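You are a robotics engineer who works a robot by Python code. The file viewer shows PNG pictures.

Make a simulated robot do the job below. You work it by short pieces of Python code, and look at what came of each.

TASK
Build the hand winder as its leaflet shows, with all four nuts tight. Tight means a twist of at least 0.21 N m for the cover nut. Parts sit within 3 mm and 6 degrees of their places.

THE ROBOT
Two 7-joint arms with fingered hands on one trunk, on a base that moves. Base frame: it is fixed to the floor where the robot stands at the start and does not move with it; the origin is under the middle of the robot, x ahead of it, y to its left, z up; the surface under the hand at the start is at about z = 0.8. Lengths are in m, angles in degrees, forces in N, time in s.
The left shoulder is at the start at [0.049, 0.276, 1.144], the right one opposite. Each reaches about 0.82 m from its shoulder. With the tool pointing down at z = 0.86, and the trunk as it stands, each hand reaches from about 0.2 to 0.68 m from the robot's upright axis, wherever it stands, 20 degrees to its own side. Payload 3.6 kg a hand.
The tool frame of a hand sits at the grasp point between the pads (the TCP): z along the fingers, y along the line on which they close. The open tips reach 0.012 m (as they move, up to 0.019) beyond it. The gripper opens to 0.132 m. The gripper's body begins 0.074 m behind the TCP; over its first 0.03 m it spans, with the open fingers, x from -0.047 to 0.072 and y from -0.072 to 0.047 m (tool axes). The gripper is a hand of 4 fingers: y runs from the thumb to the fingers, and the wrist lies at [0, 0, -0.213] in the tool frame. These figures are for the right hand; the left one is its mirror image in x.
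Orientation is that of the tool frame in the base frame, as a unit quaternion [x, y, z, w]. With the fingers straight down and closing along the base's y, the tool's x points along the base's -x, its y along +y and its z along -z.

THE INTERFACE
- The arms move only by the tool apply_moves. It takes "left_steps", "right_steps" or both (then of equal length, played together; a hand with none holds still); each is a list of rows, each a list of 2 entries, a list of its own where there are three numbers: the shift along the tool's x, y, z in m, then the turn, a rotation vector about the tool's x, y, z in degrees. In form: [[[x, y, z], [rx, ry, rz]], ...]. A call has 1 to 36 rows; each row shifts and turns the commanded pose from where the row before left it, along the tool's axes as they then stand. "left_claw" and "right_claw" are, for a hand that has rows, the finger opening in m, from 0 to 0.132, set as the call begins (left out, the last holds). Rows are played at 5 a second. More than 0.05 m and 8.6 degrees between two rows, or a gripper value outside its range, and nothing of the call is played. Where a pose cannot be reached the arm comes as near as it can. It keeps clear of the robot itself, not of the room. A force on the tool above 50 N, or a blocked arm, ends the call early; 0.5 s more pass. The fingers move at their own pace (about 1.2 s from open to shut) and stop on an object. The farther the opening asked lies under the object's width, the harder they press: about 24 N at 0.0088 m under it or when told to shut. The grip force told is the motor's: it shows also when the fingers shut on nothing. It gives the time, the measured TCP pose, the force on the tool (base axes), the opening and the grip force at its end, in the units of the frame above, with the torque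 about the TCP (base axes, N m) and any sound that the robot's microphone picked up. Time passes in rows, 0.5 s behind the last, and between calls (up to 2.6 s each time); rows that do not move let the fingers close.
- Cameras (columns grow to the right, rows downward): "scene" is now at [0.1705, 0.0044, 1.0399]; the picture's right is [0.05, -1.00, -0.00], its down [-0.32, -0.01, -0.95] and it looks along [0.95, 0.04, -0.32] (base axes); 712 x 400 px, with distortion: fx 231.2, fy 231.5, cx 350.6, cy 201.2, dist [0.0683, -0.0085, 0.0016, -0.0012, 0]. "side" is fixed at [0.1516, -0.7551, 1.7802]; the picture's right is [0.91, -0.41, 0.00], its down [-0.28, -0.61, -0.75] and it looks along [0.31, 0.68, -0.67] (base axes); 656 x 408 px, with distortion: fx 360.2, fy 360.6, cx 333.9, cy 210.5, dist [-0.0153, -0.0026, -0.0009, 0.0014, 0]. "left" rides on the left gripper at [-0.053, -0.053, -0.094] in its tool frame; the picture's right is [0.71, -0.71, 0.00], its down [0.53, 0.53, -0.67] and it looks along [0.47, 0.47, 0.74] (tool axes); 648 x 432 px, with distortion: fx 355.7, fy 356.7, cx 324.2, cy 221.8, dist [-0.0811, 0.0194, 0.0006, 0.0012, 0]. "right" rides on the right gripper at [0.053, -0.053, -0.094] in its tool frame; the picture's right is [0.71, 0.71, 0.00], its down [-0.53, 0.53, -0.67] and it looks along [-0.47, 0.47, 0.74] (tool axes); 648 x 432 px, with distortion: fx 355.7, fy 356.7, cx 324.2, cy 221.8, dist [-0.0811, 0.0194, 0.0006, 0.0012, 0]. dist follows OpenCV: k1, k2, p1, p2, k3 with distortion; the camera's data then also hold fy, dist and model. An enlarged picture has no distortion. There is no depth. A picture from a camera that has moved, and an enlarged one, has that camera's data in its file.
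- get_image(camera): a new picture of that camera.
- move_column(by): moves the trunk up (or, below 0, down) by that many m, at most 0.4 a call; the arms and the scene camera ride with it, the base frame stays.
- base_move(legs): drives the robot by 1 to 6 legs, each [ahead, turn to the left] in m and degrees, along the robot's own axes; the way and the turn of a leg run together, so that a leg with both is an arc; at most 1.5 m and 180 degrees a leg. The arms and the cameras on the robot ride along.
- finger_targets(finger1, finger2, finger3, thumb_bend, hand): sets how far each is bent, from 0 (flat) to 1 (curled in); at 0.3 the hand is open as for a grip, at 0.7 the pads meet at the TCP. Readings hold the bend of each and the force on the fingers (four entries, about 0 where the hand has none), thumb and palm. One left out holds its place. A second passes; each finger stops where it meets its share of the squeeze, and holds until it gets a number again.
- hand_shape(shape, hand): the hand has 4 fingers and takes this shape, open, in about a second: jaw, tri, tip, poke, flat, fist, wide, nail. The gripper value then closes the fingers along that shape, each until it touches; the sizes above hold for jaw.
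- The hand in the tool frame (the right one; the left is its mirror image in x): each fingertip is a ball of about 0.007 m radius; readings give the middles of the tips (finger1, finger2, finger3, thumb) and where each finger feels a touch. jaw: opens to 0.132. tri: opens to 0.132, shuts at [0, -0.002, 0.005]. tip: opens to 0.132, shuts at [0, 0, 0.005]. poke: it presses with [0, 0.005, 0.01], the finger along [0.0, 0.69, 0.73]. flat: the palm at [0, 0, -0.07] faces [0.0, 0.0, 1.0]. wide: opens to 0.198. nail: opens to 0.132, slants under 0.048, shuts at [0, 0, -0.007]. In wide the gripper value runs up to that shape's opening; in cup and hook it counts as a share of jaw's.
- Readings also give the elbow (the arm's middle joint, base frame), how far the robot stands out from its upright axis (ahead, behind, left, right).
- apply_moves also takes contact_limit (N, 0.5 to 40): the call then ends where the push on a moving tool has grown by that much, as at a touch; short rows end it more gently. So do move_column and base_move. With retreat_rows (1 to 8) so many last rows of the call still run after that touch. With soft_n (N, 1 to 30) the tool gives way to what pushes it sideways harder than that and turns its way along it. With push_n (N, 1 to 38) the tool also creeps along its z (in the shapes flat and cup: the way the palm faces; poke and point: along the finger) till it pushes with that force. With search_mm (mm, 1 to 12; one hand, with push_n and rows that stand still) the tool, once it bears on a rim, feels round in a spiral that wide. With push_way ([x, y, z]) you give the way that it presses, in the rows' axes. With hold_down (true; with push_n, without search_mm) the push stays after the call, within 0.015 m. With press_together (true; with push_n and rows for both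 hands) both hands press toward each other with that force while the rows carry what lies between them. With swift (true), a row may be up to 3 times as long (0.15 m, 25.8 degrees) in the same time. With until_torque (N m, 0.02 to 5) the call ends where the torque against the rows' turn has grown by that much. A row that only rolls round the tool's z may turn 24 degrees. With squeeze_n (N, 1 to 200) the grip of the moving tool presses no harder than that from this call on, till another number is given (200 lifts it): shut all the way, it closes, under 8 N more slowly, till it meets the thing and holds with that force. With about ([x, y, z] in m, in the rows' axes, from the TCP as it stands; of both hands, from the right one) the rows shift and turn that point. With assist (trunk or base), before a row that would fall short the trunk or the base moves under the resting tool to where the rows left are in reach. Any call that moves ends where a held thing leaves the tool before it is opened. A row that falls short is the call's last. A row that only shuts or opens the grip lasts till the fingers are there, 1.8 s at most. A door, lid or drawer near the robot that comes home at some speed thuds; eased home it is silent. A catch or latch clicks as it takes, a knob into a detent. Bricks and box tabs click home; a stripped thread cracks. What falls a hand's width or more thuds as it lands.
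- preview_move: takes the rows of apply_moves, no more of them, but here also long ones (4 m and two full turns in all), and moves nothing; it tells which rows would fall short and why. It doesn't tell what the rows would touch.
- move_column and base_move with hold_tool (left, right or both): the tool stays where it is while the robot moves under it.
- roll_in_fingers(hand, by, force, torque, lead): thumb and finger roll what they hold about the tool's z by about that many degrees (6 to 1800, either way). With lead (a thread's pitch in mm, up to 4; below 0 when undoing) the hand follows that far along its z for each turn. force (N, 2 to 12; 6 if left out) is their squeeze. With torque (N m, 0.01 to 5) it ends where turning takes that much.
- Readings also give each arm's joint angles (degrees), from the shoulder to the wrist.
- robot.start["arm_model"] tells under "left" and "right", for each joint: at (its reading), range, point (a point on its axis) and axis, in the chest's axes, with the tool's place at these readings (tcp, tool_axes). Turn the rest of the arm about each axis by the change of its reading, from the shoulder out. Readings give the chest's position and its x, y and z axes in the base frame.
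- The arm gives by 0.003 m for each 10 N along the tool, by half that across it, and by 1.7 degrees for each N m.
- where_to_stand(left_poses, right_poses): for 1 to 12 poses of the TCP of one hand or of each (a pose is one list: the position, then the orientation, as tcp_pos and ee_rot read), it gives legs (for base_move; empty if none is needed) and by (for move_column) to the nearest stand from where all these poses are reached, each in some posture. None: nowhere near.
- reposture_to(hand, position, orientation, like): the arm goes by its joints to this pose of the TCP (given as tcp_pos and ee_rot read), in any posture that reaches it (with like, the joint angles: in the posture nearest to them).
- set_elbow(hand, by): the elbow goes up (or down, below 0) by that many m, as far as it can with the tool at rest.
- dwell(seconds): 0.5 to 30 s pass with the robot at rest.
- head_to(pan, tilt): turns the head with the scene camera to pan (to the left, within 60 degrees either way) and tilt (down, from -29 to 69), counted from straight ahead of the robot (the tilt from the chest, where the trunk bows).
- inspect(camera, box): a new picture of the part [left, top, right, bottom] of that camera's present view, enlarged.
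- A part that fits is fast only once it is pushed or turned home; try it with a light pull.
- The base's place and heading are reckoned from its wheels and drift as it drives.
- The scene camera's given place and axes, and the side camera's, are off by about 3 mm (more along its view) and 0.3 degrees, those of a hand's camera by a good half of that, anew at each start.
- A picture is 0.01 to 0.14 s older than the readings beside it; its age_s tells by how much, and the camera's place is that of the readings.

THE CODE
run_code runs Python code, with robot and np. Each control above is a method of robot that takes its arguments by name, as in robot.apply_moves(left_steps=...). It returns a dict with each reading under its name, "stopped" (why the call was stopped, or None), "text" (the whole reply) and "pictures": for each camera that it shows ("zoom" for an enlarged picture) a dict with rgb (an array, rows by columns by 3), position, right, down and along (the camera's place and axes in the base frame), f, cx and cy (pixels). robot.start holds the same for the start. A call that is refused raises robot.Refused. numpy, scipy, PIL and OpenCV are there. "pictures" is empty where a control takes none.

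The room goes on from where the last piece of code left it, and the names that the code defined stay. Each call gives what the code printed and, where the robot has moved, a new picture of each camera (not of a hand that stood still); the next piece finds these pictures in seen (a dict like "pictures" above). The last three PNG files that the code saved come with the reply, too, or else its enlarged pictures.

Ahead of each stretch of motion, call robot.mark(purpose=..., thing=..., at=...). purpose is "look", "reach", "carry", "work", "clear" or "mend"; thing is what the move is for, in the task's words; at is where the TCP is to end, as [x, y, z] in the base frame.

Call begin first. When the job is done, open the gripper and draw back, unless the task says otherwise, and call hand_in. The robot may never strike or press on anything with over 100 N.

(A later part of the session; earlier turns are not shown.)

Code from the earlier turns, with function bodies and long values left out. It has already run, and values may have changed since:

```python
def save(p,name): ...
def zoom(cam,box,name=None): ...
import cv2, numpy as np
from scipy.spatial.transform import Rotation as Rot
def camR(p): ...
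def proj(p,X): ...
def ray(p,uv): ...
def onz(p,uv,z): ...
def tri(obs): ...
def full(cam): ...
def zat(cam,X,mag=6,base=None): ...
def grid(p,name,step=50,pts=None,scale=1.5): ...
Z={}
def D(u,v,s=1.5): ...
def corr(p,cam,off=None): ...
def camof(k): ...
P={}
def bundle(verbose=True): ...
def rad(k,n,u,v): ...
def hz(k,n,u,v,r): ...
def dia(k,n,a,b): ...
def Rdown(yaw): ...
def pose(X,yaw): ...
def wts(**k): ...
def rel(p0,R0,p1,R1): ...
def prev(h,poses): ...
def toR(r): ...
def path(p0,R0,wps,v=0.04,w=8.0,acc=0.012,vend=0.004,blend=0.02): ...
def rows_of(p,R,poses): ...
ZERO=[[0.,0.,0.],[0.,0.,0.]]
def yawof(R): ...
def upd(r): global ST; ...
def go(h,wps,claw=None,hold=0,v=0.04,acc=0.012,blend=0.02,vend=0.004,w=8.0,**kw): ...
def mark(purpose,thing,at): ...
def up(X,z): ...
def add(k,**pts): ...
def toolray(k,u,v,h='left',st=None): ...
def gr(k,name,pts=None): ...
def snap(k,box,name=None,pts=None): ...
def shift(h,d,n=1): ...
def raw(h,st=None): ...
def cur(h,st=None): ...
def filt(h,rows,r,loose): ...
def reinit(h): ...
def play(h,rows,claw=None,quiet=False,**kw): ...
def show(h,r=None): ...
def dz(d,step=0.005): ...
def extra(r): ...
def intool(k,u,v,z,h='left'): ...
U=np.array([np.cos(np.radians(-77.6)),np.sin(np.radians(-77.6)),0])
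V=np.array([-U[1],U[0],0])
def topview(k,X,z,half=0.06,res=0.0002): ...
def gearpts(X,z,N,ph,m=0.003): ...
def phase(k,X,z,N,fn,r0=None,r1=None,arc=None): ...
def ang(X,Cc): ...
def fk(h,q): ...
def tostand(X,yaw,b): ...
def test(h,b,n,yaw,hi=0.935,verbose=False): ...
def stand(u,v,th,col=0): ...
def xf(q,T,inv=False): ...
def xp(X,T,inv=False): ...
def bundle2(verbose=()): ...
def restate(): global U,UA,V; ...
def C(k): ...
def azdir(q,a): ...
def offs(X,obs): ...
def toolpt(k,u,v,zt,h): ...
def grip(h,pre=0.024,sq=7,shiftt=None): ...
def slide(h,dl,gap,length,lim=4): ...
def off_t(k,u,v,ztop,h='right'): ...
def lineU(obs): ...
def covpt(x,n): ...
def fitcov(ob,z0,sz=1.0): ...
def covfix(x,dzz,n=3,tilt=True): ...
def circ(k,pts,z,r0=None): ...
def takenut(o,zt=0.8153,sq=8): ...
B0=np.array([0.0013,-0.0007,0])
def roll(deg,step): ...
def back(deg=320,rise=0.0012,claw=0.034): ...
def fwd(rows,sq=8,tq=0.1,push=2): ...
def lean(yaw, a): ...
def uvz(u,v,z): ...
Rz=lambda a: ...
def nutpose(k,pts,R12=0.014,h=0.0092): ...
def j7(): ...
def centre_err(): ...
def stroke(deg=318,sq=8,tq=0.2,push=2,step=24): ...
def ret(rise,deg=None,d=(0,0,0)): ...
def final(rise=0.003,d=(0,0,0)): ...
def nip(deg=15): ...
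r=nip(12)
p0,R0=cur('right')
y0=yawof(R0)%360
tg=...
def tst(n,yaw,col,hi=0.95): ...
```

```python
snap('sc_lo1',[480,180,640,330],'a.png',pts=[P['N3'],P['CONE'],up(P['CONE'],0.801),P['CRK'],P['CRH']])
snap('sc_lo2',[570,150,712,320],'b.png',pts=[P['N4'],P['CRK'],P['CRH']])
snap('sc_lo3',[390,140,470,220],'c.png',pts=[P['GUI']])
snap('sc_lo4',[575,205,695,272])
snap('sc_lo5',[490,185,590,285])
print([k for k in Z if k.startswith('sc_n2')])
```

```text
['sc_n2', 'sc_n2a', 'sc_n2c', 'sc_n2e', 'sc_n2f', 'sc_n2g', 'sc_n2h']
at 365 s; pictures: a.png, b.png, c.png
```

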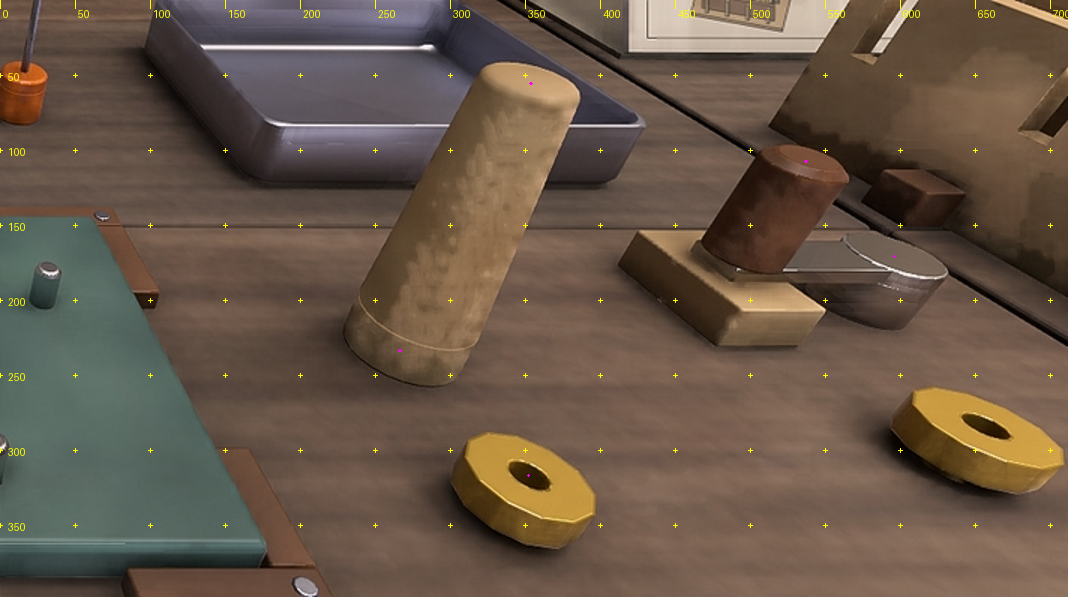

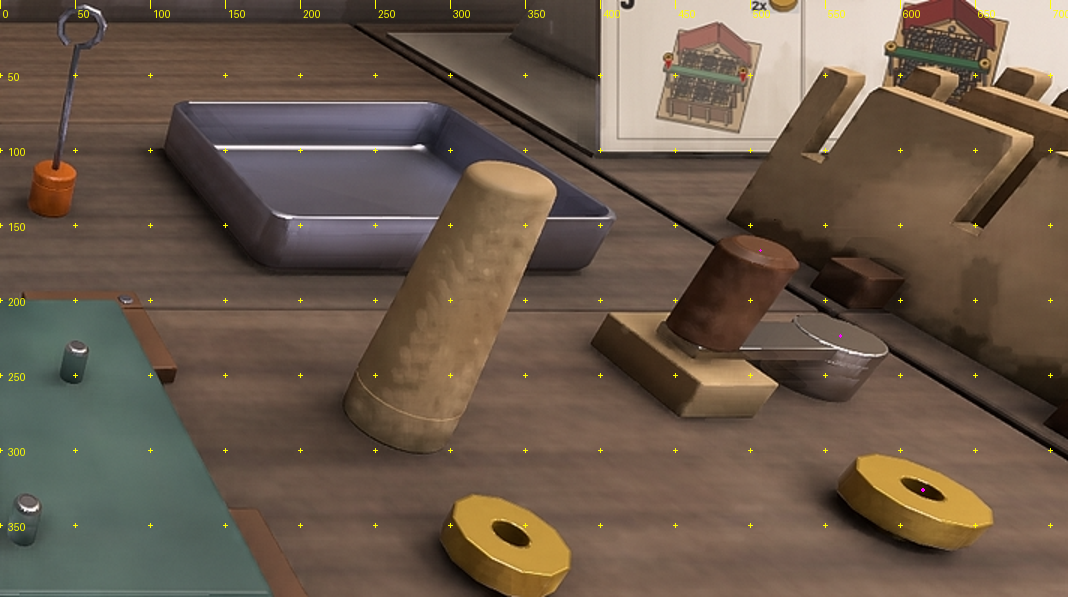

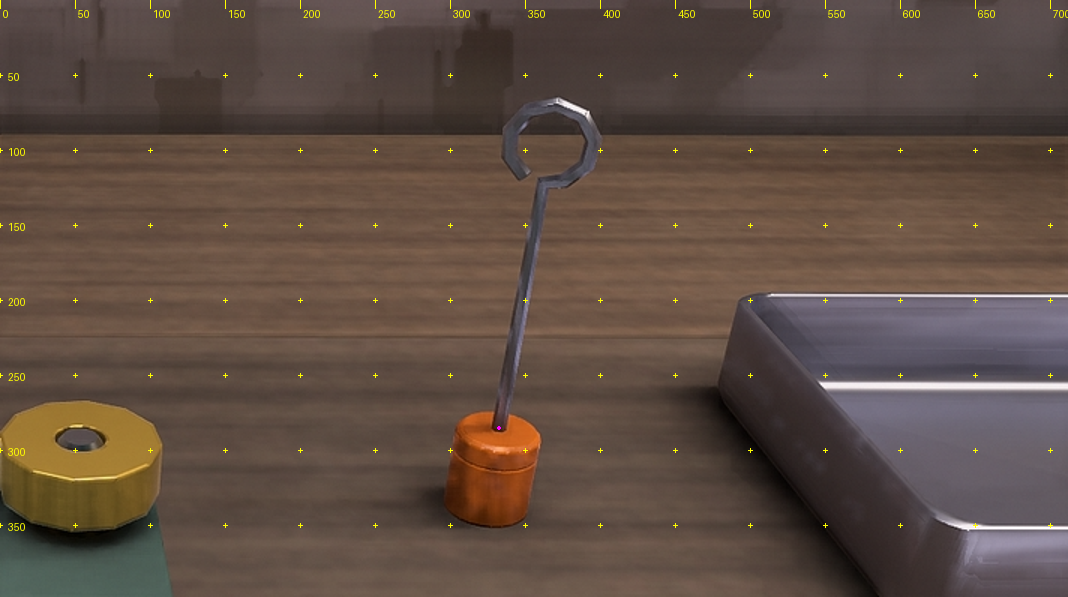

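```python
p0,R0=cur('right'); y0=yawof(R0)%360
mark('clear','nut',up(p0,0.925))
play('right',[ZERO],claw=0.044,quiet=True)
r=go('right',[(up(p0,0.90),y0),(up(p0+0.01*U+0.01*V,0.925),y0+15)],v=0.025,quiet=True)
N3g=P['N3']+B0
mark('reach','nut',up(N3g,0.8153))
r=upd(robot.move_column(by=0.23,hold_tool='right')); print(r['stopped']); reinit('right'); reinit('left'); show('right')
r=upd(robot.head_to(pan=-42,tilt=58))
print(r['text'][-500:])
```

```text
None
right t 371.7 read [0.4382 0.0598 0.9238] est [0.4382 0.0598 0.9238] yaw -170.6 zax [ 0.0005 -0.006 ] F [-0.2, -0.8, 0.3] M [-0.02, 0.0, -0.02] w 0.0459 grip 0.1 stopped: None
   tips [[0.0291, 0.0005, 0.0042], [-0.0005, 0.0292, 0.0054], [-0.0293, -0.0004, 0.0048], [0.0005, -0.0282, 0.005]] ff [0.0, 0.0, 0.0, 0.1, 0.0, 0.1] q [71.3, 5.8, -91.9, 72.2, -106.3, 69.4, 21.3]
.0291, 0.0005, 0.0042], [-0.0005, 0.0292, 0.0054], [-0.0293, -0.0004, 0.0048], [0.0005, -0.0282, 0.005]]
right_joint angles: [71.4, 5.9, -91.9, 72.3, -106.2, 69.4, 21.3]
right_elbow: [0.5484, -0.1851, 1.2492]
trunk travel left (down, up): [-0.633, 0.042]
robot x, y, heading: [0.155, -0.1991, 36.4]
stands out: [0.481, 0.26, 0.591, 0.35]
chest position: [0.1574, -0.1967, 1.3528]
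chest axes: [[0.8039, 0.5948, -0.0015], [-0.5948, 0.8039, -0.0001], [0.0011, 0.0009, 1.0]]
head pan, tilt: [-42.0, 58.1]
at 373 s; pictures: scene, right, left, side
```

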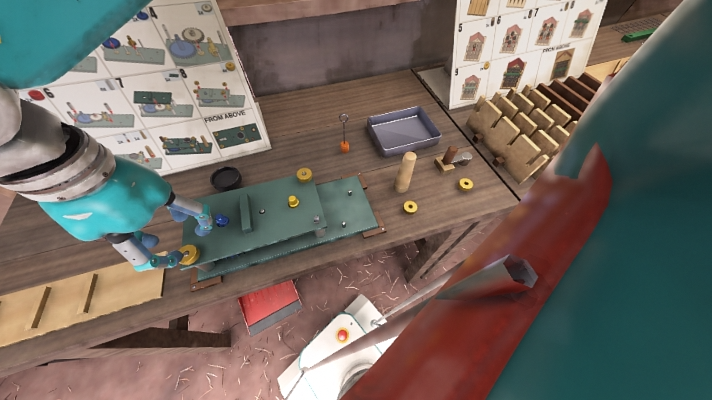

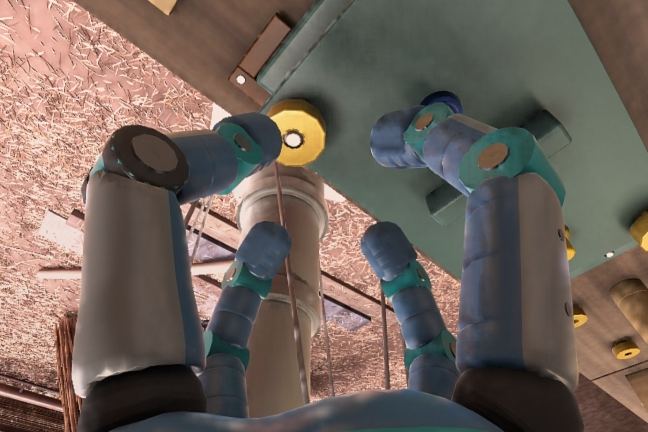

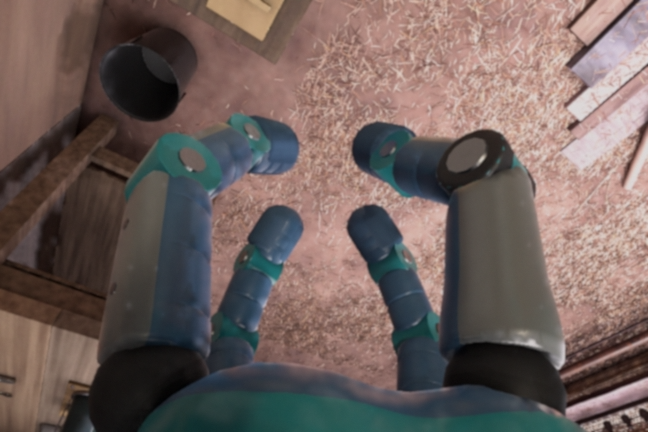

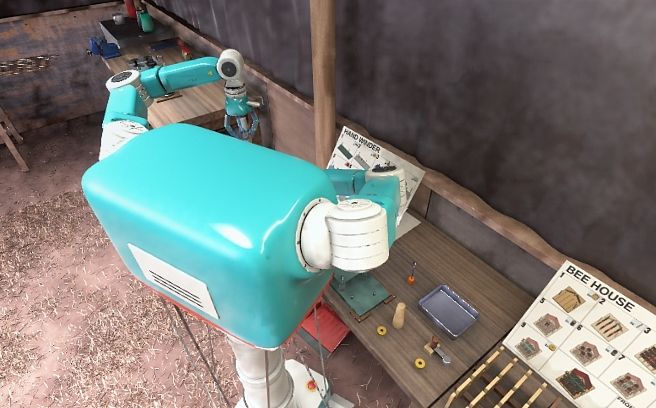

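```python
snap('sc_hi1',[380,130,500,220],'a.png',pts=[P['N3'],P['N4'],P['CONE'],up(P['CONE'],0.801),P['CRK'],P['CRH']])
snap('sc_hi2',[185,155,285,215],'b.png',pts=[up(P['PFL'],0.8815),up(P['A1'],0.882),up(P['A2'],0.868)])
snap('sc_hi3',[270,105,400,240],'c.png',pts=[P['GUI'],up(P['GUI'],0.895),P['K1'],P['K2'],up(P['PNR'],0.8815),up(P['PFR'],0.8815),up(P['A3'],0.882)])
print(Z['sc_hi1']['position'])
```

```text
[ 0.2865 -0.1593  1.2153]
at 373 s; pictures: a.png, b.png, c.png
```

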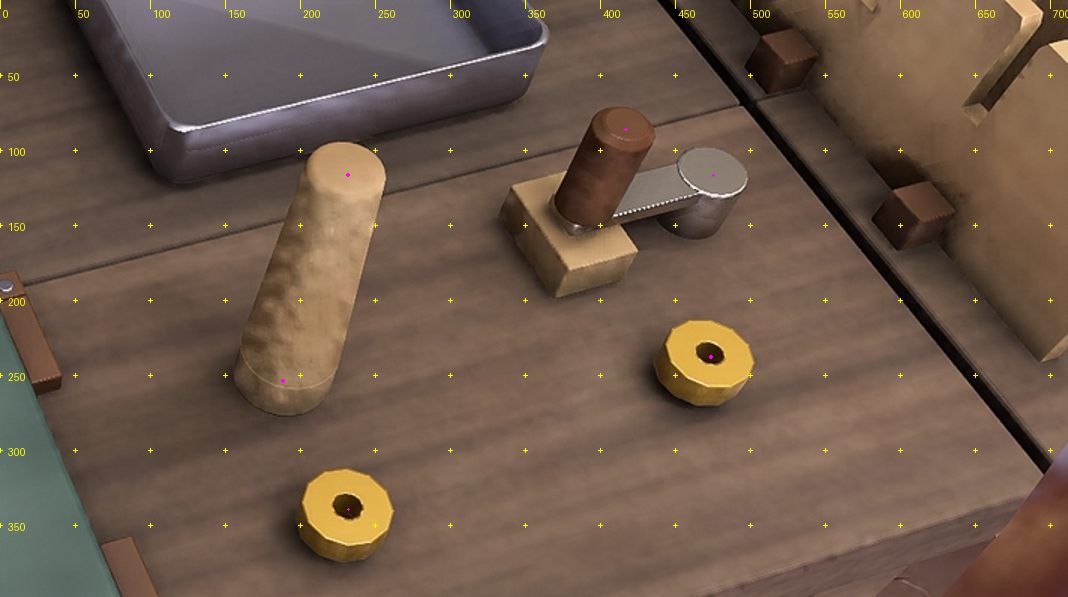

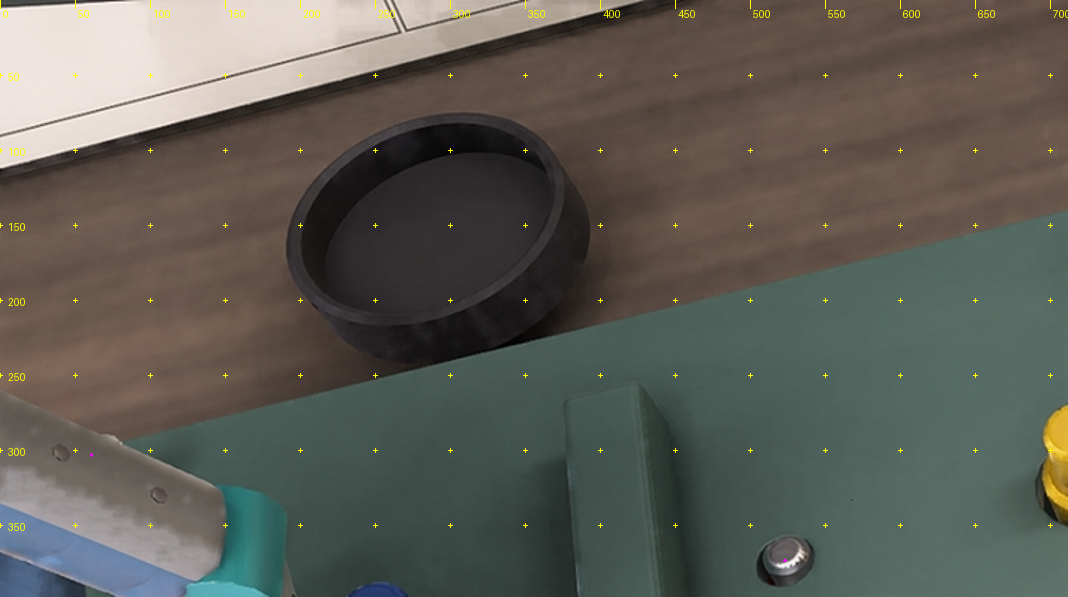

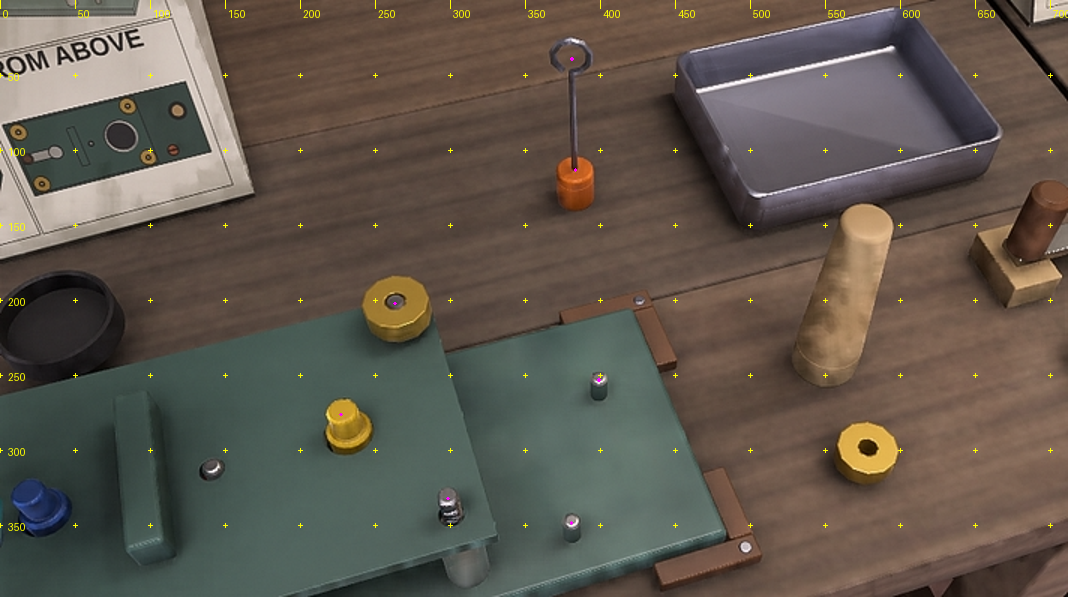

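```python
p0,R0=cur('right')
W=[(np.array([0.475,-0.10,0.928]),255),(np.array([0.488,-0.245,0.915]),319.6),(up(N3g-[0.008,0,0],0.875),319.6),(up(N3g,0.838),319.6)]
t=prev('right',W+[(up(N3g,0.814),319.6)]); print(t)
if t.startswith('every'):
    r=go('right',W,blend=0.025,hold=1,w=8.3)
    snap('r_n3a',[220,70,430,280],'a.png',pts=[P['N3']])
    Z['sc_n3a']=zat('scene',up(P['N3']+[0.03,0,0],0.86),5); gr('sc_n3a','b.png')
    Z['sd_n3a']=zat('side',up(P['N3']+[0.03,0,0],0.87),6); gr('sd_n3a','c.png')
```

```text
every row is in reach
right fingertips at the last pose, as now bent (base frame): [[0.487, -0.284, 0.809], [0.528, -0.28, 0.809], [0.531, -0.321, 0.809], [0.49, -0.324, 0.809]]
right t 378.1 read [ 0.5088 -0.3023  0.8371] est [ 0.5091 -0.3024  0.8374] yaw -40.2 zax [0.0046 0.0068] F [-0.3, 1.2, -1.2] M [0.0, 0.02, -0.02] w 0.0459 grip 0.0 stopped: None
   tips [[0.0291, 0.0005, 0.0042], [-0.0005, 0.0292, 0.0054], [-0.0293, -0.0004, 0.0048], [0.0005, -0.0282, 0.005]] ff [0.1, 0.0, 0.0, 0.0, 0.1, 0.1] q [56.7, 54.3, -121.1, 117.3, -147.8, 47.5, -89.1]
at 378 s; pictures: scene, right, side, a.png, b.png, c.png
```

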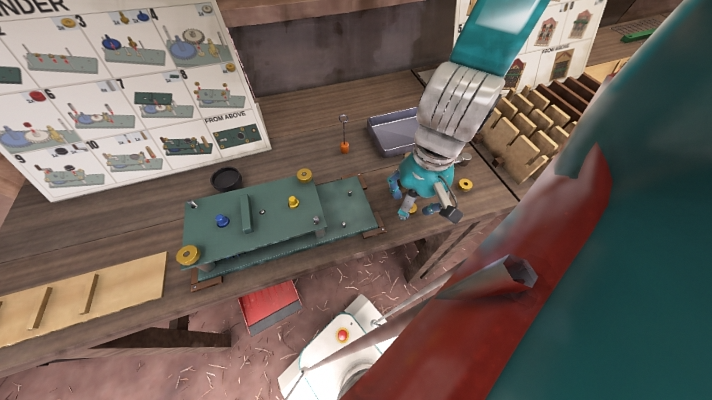

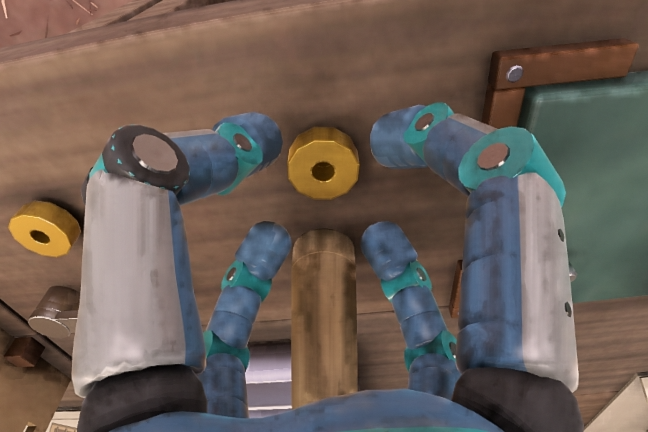

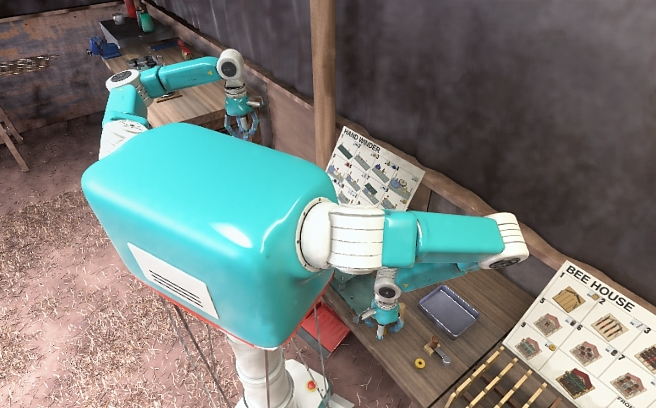

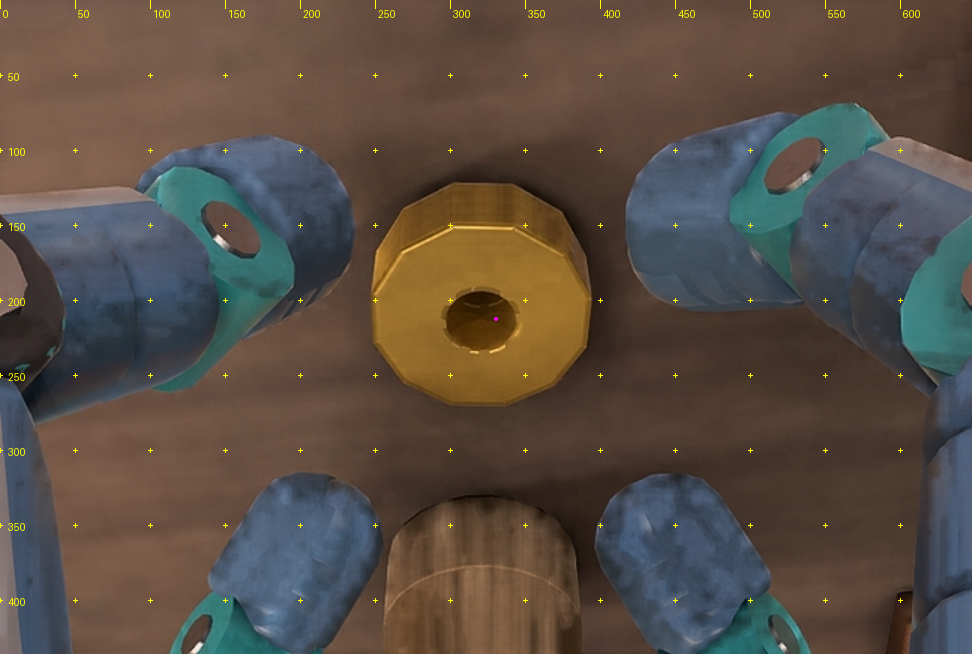

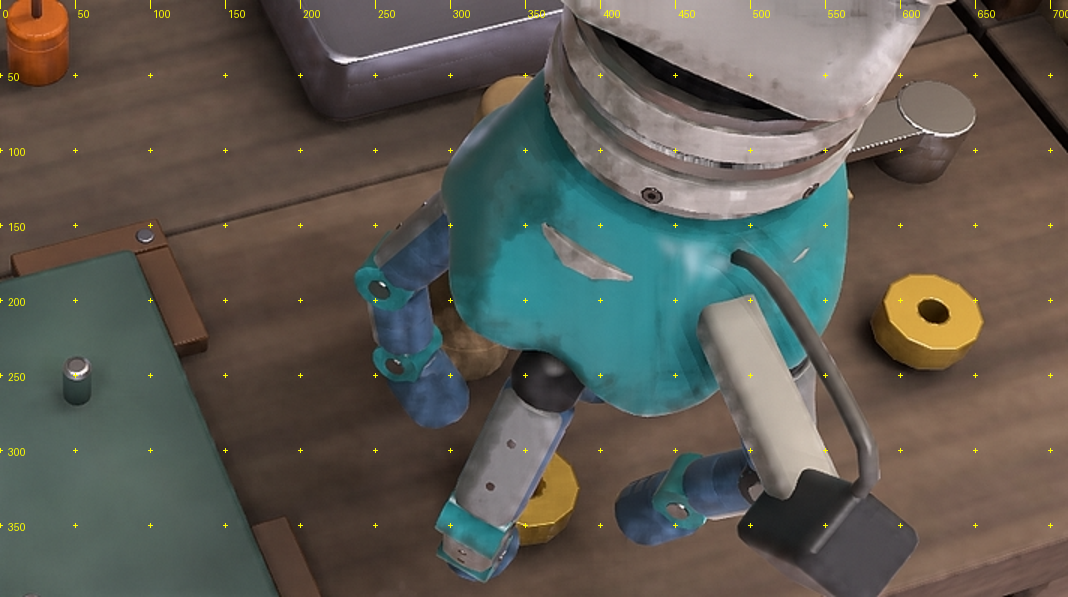

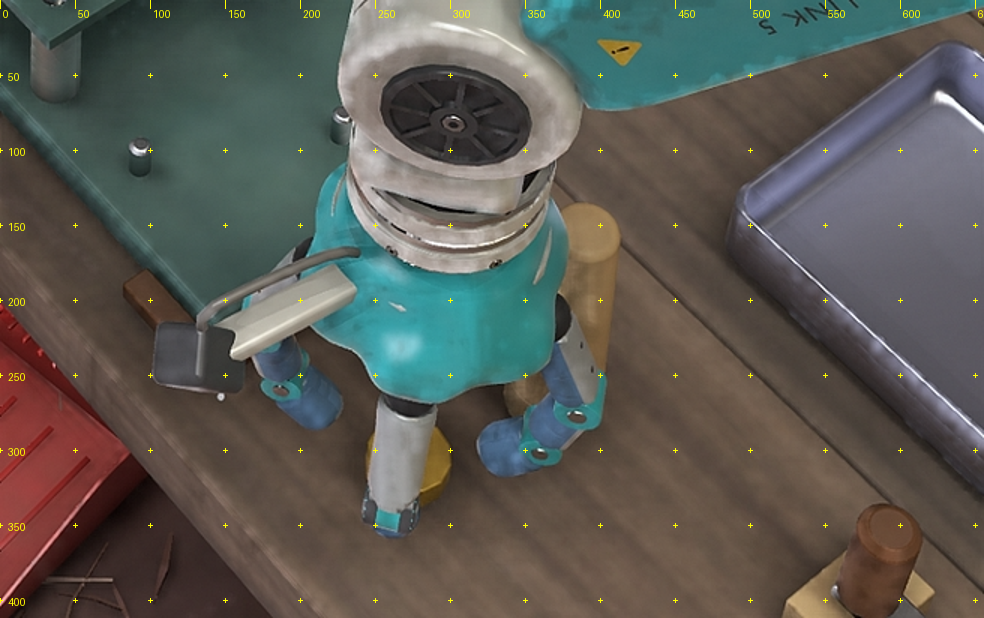

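```python
o=off_t('r_n3a',481,320,0.816); print(o*1e3)
p,R=cur('right'); X=p+R.apply([o[0]*0.9,o[1]*0.9,0.0214]); print(X,X-P['N3'])
Rl=Rot.from_rotvec([0,np.radians(-1.2),0])*Rdown(319.6); print(Rl.apply([0,0,1]))
q=up(X,0.8158)
go('right',[(up(q-[0.0003,0,0],0.829),Rl),(q,Rl)],claw=0.034,v=0.008,blend=0.006,contact_limit=3)
snap('r_n3b',[0,0,648,432],'b.png')
r=play('right',[ZERO]*4,claw=0,squeeze_n=8); print(r['right_touch'])
snap('r_n3c',[272,150,380,240],'a.png')
Z['sd_n3b']=zat('side',up(P['N3']+[0.03,0,0],0.87),6); gr('sd_n3b','c.png')
```

```text
[-1.7048  0.3358 21.3637]
[ 0.5105 -0.3031  0.816 ] [ 0.002  -0.0011 -0.0002]
[ 0.0209 -0.     -0.9998]
right t 379.4 read [ 0.5098 -0.3038  0.8171] est [ 0.5102 -0.3034  0.8163] yaw -40.2 zax [0.0197 0.0013] F [0.5, -0.4, -0.2] M [-0.03, -0.03, -0.01] w 0.0342 grip 0.1 stopped: None
   tips [[0.0234, -0.0004, 0.0044], [-0.0003, 0.0231, 0.0054], [-0.0225, -0.0001, 0.0047], [0.0003, -0.0235, 0.0053]] ff [0.0, 0.1, 0.1, 0.1, 0.1, 0.1] q [54.3, 52.1, -120.7, 113.1, -149.3, 46.7, -88.8]
right t 381.2 read [ 0.5097 -0.304   0.817 ] est [ 0.51   -0.3036  0.8165] yaw -40.2 zax [0.0197 0.0013] F [0.7, 0.0, -0.8] M [-0.03, 0.02, 0.0] w 0.0232 grip 7.6 stopped: None
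   tips [[0.0182, -0.0007, 0.0046], [0.0003, 0.0176, 0.005], [-0.0167, -0.0005, 0.0052], [0.0008, -0.0172, 0.0046]] ff [6.8, 6.9, 7.2, 0.1, 7.0, 0.1] q [54.2, 52.1, -120.7, 113.1, -149.3, 46.7, -88.8]
[[0.0148, -0.0001, 0.0052], [-0.0002, 0.0139, 0.0049], [-0.0127, -0.0001, 0.0053], [0.0, -0.0121, 0.004]]
at 381 s; pictures: scene, right, side, b.png, a.png, c.png
```

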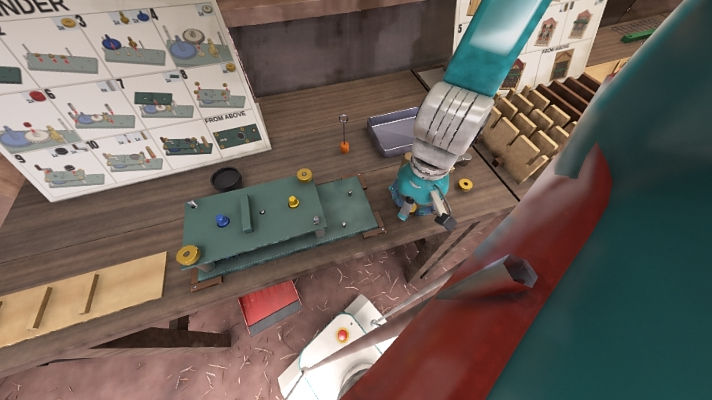

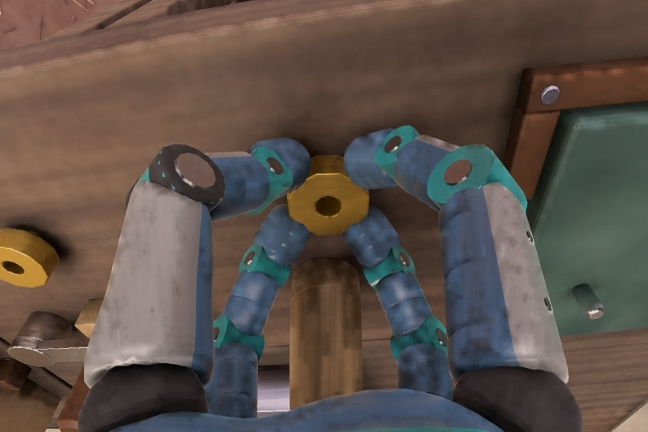

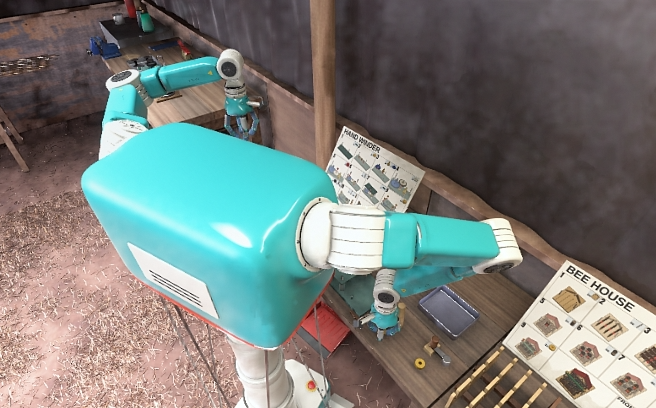

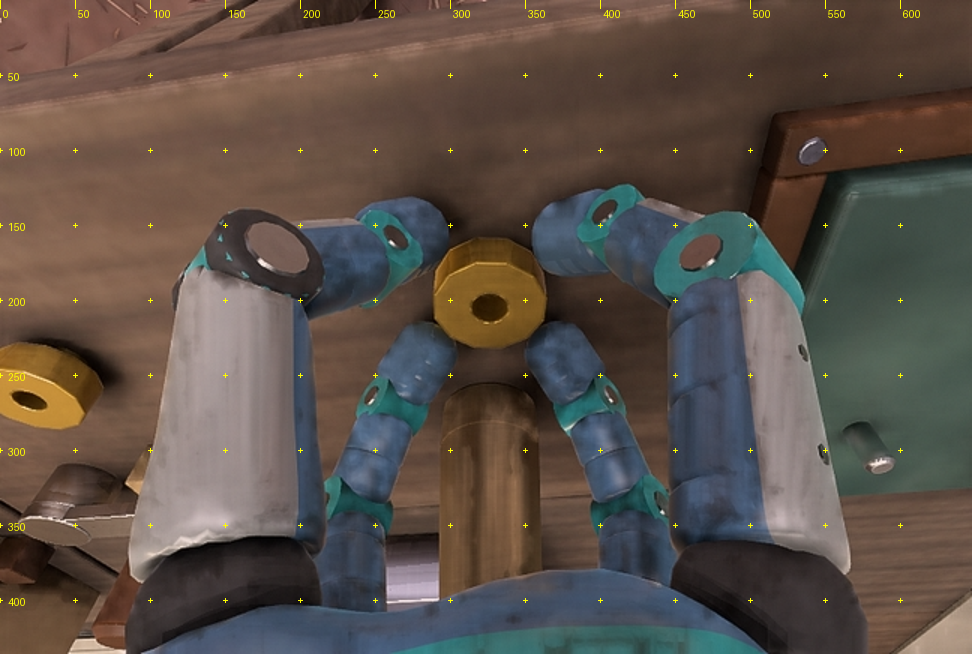

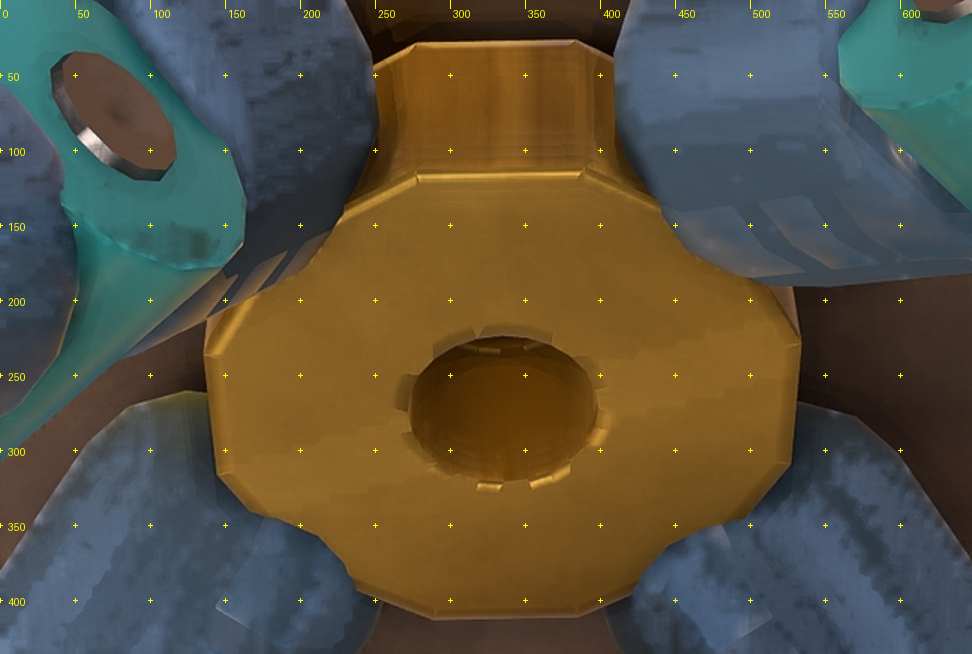

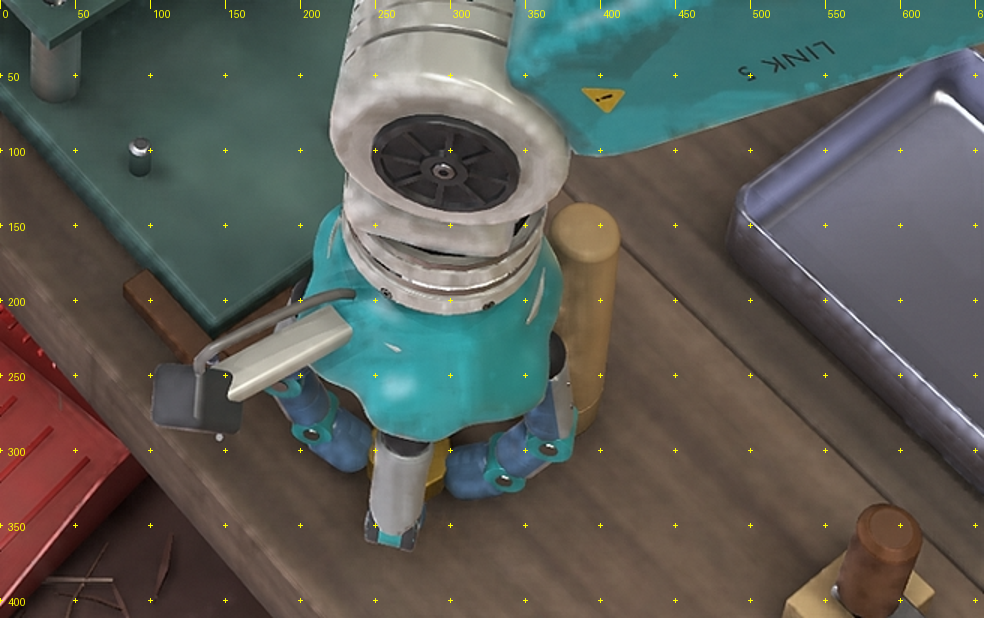

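```python
c,ax=nutpose('r_n3c',[(-15,0,(416,170)),(15,0,(584,167)),(-75,0,(204,355)),(-105,0,(216,474)),(75,0,(801,343)),(105,0,(791,463)),(-165,0,(433,619)),(165,0,(580,617)),(-15,1,(416,43)),(15,1,(576,40))])
p0,R0=cur('right')
TN=P['PNR']+np.array([0.0011,-0.0009,0]); Rt=Rdown(322)
hov=up(TN-Rt.apply([0.0006,0.0003,0]),0.903)
W=[(up(p0-[0.002,0,0],0.83),R0),(up(p0+[-0.018,0.005,0],0.875),R0),(np.array([0.477,-0.22,0.915]),Rt),(up(hov,0.917),Rt),(hov,Rt)]
t=prev('right',W+[(hov,380),(up(hov,0.88),380),(up(hov,0.88),270),(up(hov,0.88),170),(up(hov,0.88),62)]); print(t)
mark('carry','nut',up(hov,0.885))
r=go('right',W,blend=0.02,v=0.035,hold=1)
snap('r_n3d',[285,125,365,235],'a.png',pts=[up(P['PNR'],z) for z in (0.8665,0.8808)])
Z['sc_n3d']=zat('scene',up(P['PNR'],0.885),8); gr('sc_n3d','b.png',pts=[up(P['PNR'],z) for z in (0.8665,0.8808,0.902)])
Z['sd_n3d']=zat('side',up(P['PNR'],0.885),10); gr('sd_n3d','c.png',pts=[up(P['PNR'],z) for z in (0.8665,0.8808,0.902)])
```

```text
res [-1.4 -0.9  1.1 -1.3 -2.1 -0.6 -0.7 -0.3  2.  -0.6  1.5 -0.6 -0.3 -0.8 -0.5 -1.4 -0.4  3.3  0.8  3.1] 
centre [ 0.5109 -0.3024  0.8155] in tool [0.1707 1.4625 1.0563] axis [0.0084 0.0068 0.9999] tilt 0.6188997951966032 axis in tool [ 0.0173 -0.0242  0.9996]
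every row is in reach
right fingertips at the last pose, as now bent (base frame): [[0.461, -0.137, 0.875], [0.454, -0.112, 0.875], [0.477, -0.106, 0.875], [0.484, -0.129, 0.875]]
right t 383.7 read [ 0.4678 -0.1216  0.904 ] est [ 0.4679 -0.1213  0.9035] yaw -38.2 zax [0. 0.] F [0.4, 0.3, -1.1] M [-0.01, -0.01, 0.02] w 0.0232 grip 7.9 stopped: None
   tips [[0.0182, -0.0007, 0.0046], [0.0003, 0.0176, 0.005], [-0.0167, -0.0005, 0.0052], [0.0008, -0.0172, 0.0046]] ff [6.8, 6.8, 7.1, 0.0, 6.7, 0.0] q [69.8, 32.4, -107.6, 110.5, -121.2, 59.7, -92.2]
at 384 s; pictures: scene, right, side, a.png, b.png, c.png
```

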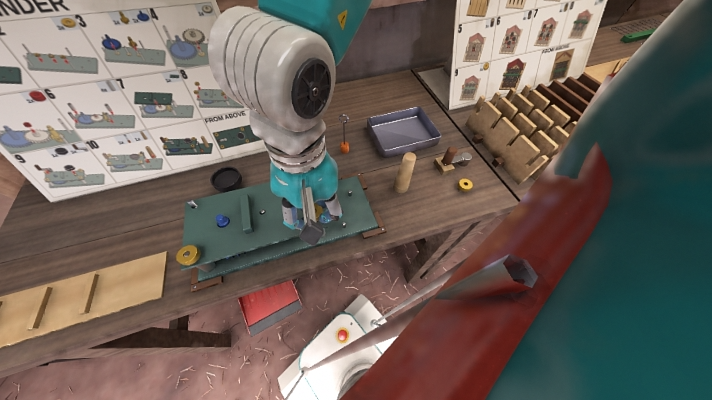

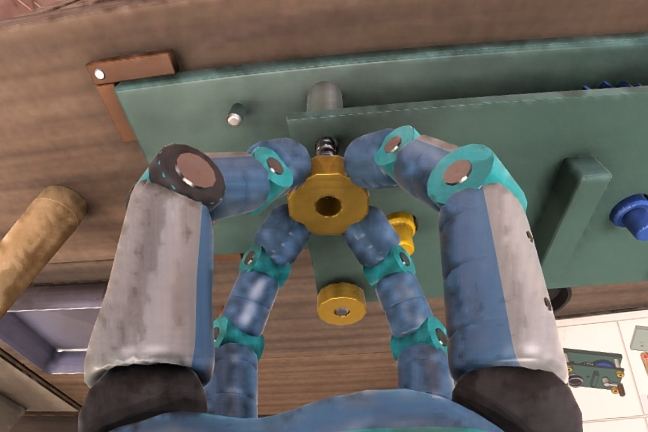

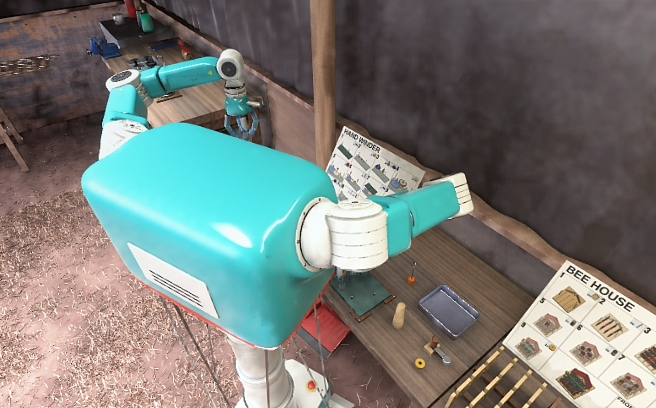

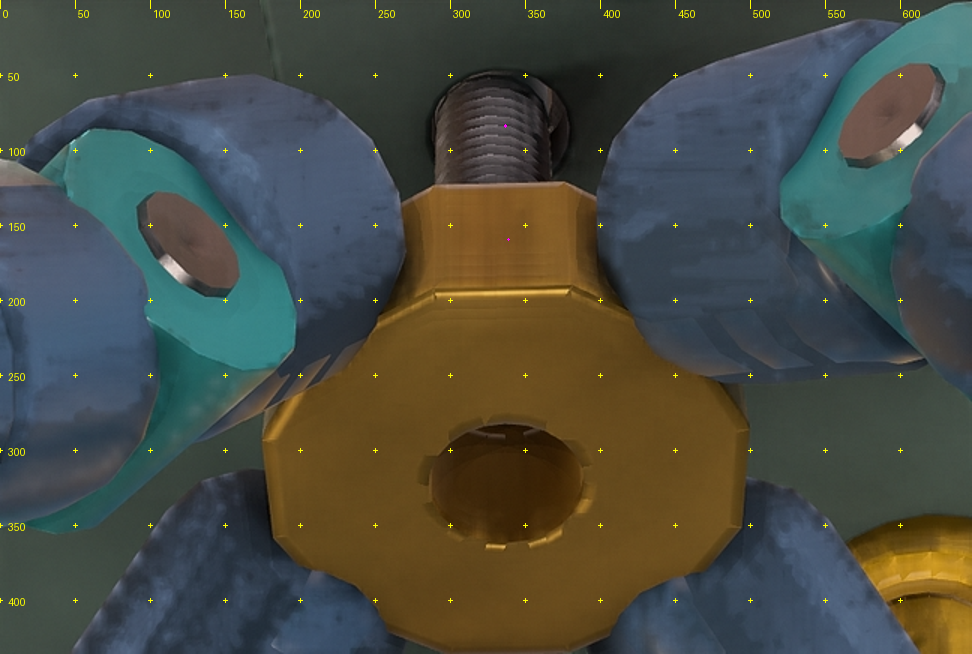

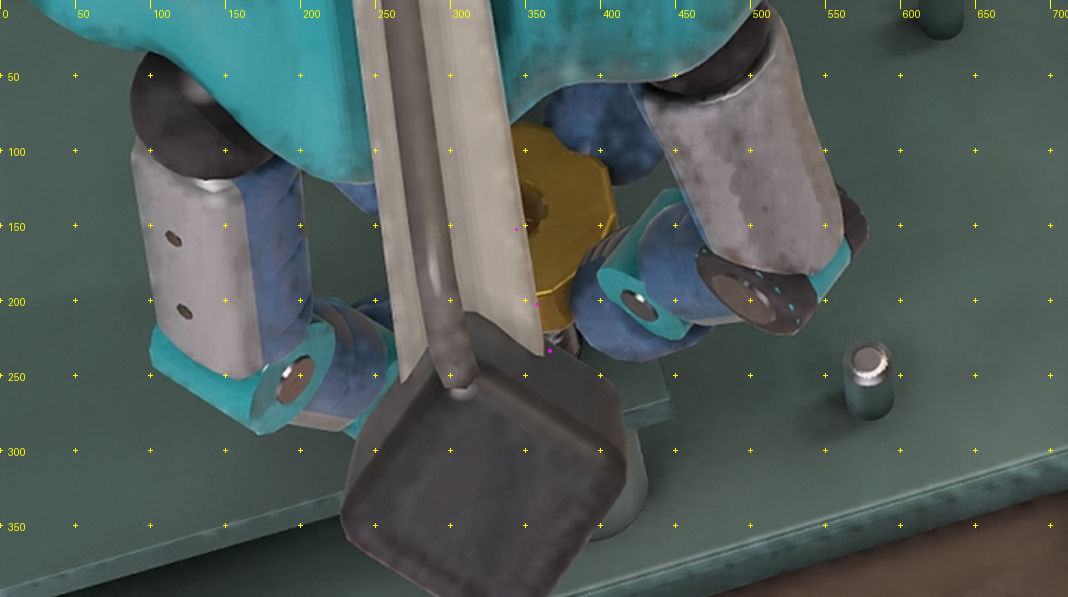

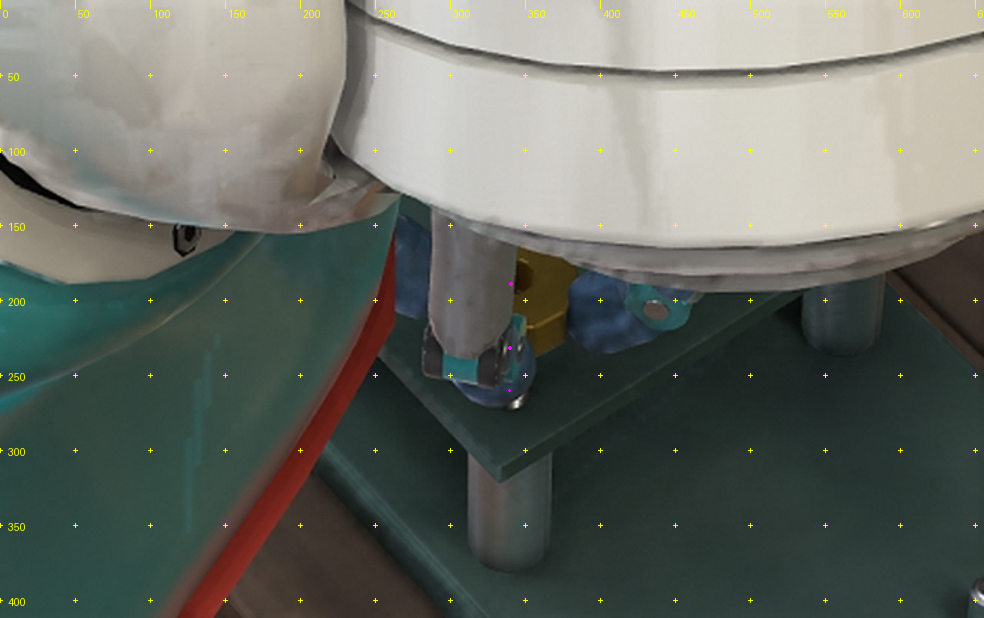

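```python
def lat(k,X,part,post):
    q=C(k); o,h1=azdir(q,part); h2=azdir(q,post)[1]; L=np.linalg.norm((np.array(X)-o)[:2]); n=np.array([-h1[1],h1[0],0]); d=L*(n[:2]@h2); print('  lateral mm %.2f'%(d*1e3),'n',n); return n,d
n1,d1=lat('r_n3d',P['PNR'],[(262,441),(749,428)],[(435,160),(551,160)])
a=onz(C('r_n3d'),D(501,122),0.8665); b=onz(C('r_n3d'),D(506,484),cur('right')[0][2]-0.0005); dv=np.array([n1[1],-n1[0],0]); print('range hole-nut',(a-b)@dv*1e3)
p,R=cur('right'); on=R.apply([0.0006,0.0003,0]); Rt=Rdown(382)
X=p+n1*d1+on-Rt.apply([0.0006,0.0003,0])
r=go('right',[(up(X,0.8998),Rt)],acc=0.03,vend=0.01,hold=1)
snap('r_n3e',[285,125,365,235],'a.png',pts=[up(P['PNR'],z) for z in (0.8665,0.8808)])
Z['sc_n3e']=zat('scene',up(P['PNR'],0.885),8); gr('sc_n3e','b.png',pts=[up(P['PNR'],z) for z in (0.8665,0.8808,0.902)])
```

```text
lateral mm -0.48 n [-0.139   0.9903  0.    ]
range hole-nut -2.328419642916003
right t 386.2 read [ 0.4702 -0.1205  0.8992] est [ 0.4689 -0.121   0.8996] yaw 21.8 zax [-0.0023  0.0016] F [0.4, -0.6, -0.7] M [0.03, -0.01, 0.02] w 0.0229 grip 8.0 stopped: None
   tips [[0.0182, -0.0007, 0.0046], [0.0003, 0.0176, 0.005], [-0.0167, -0.0005, 0.0052], [0.0008, -0.0172, 0.0046]] ff [6.6, 6.7, 7.1, 0.0, 6.7, 0.0] q [80.2, 27.0, -120.2, 109.1, -118.2, 47.7, -144.6]
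at 386 s; pictures: scene, right, side, a.png, b.png
```

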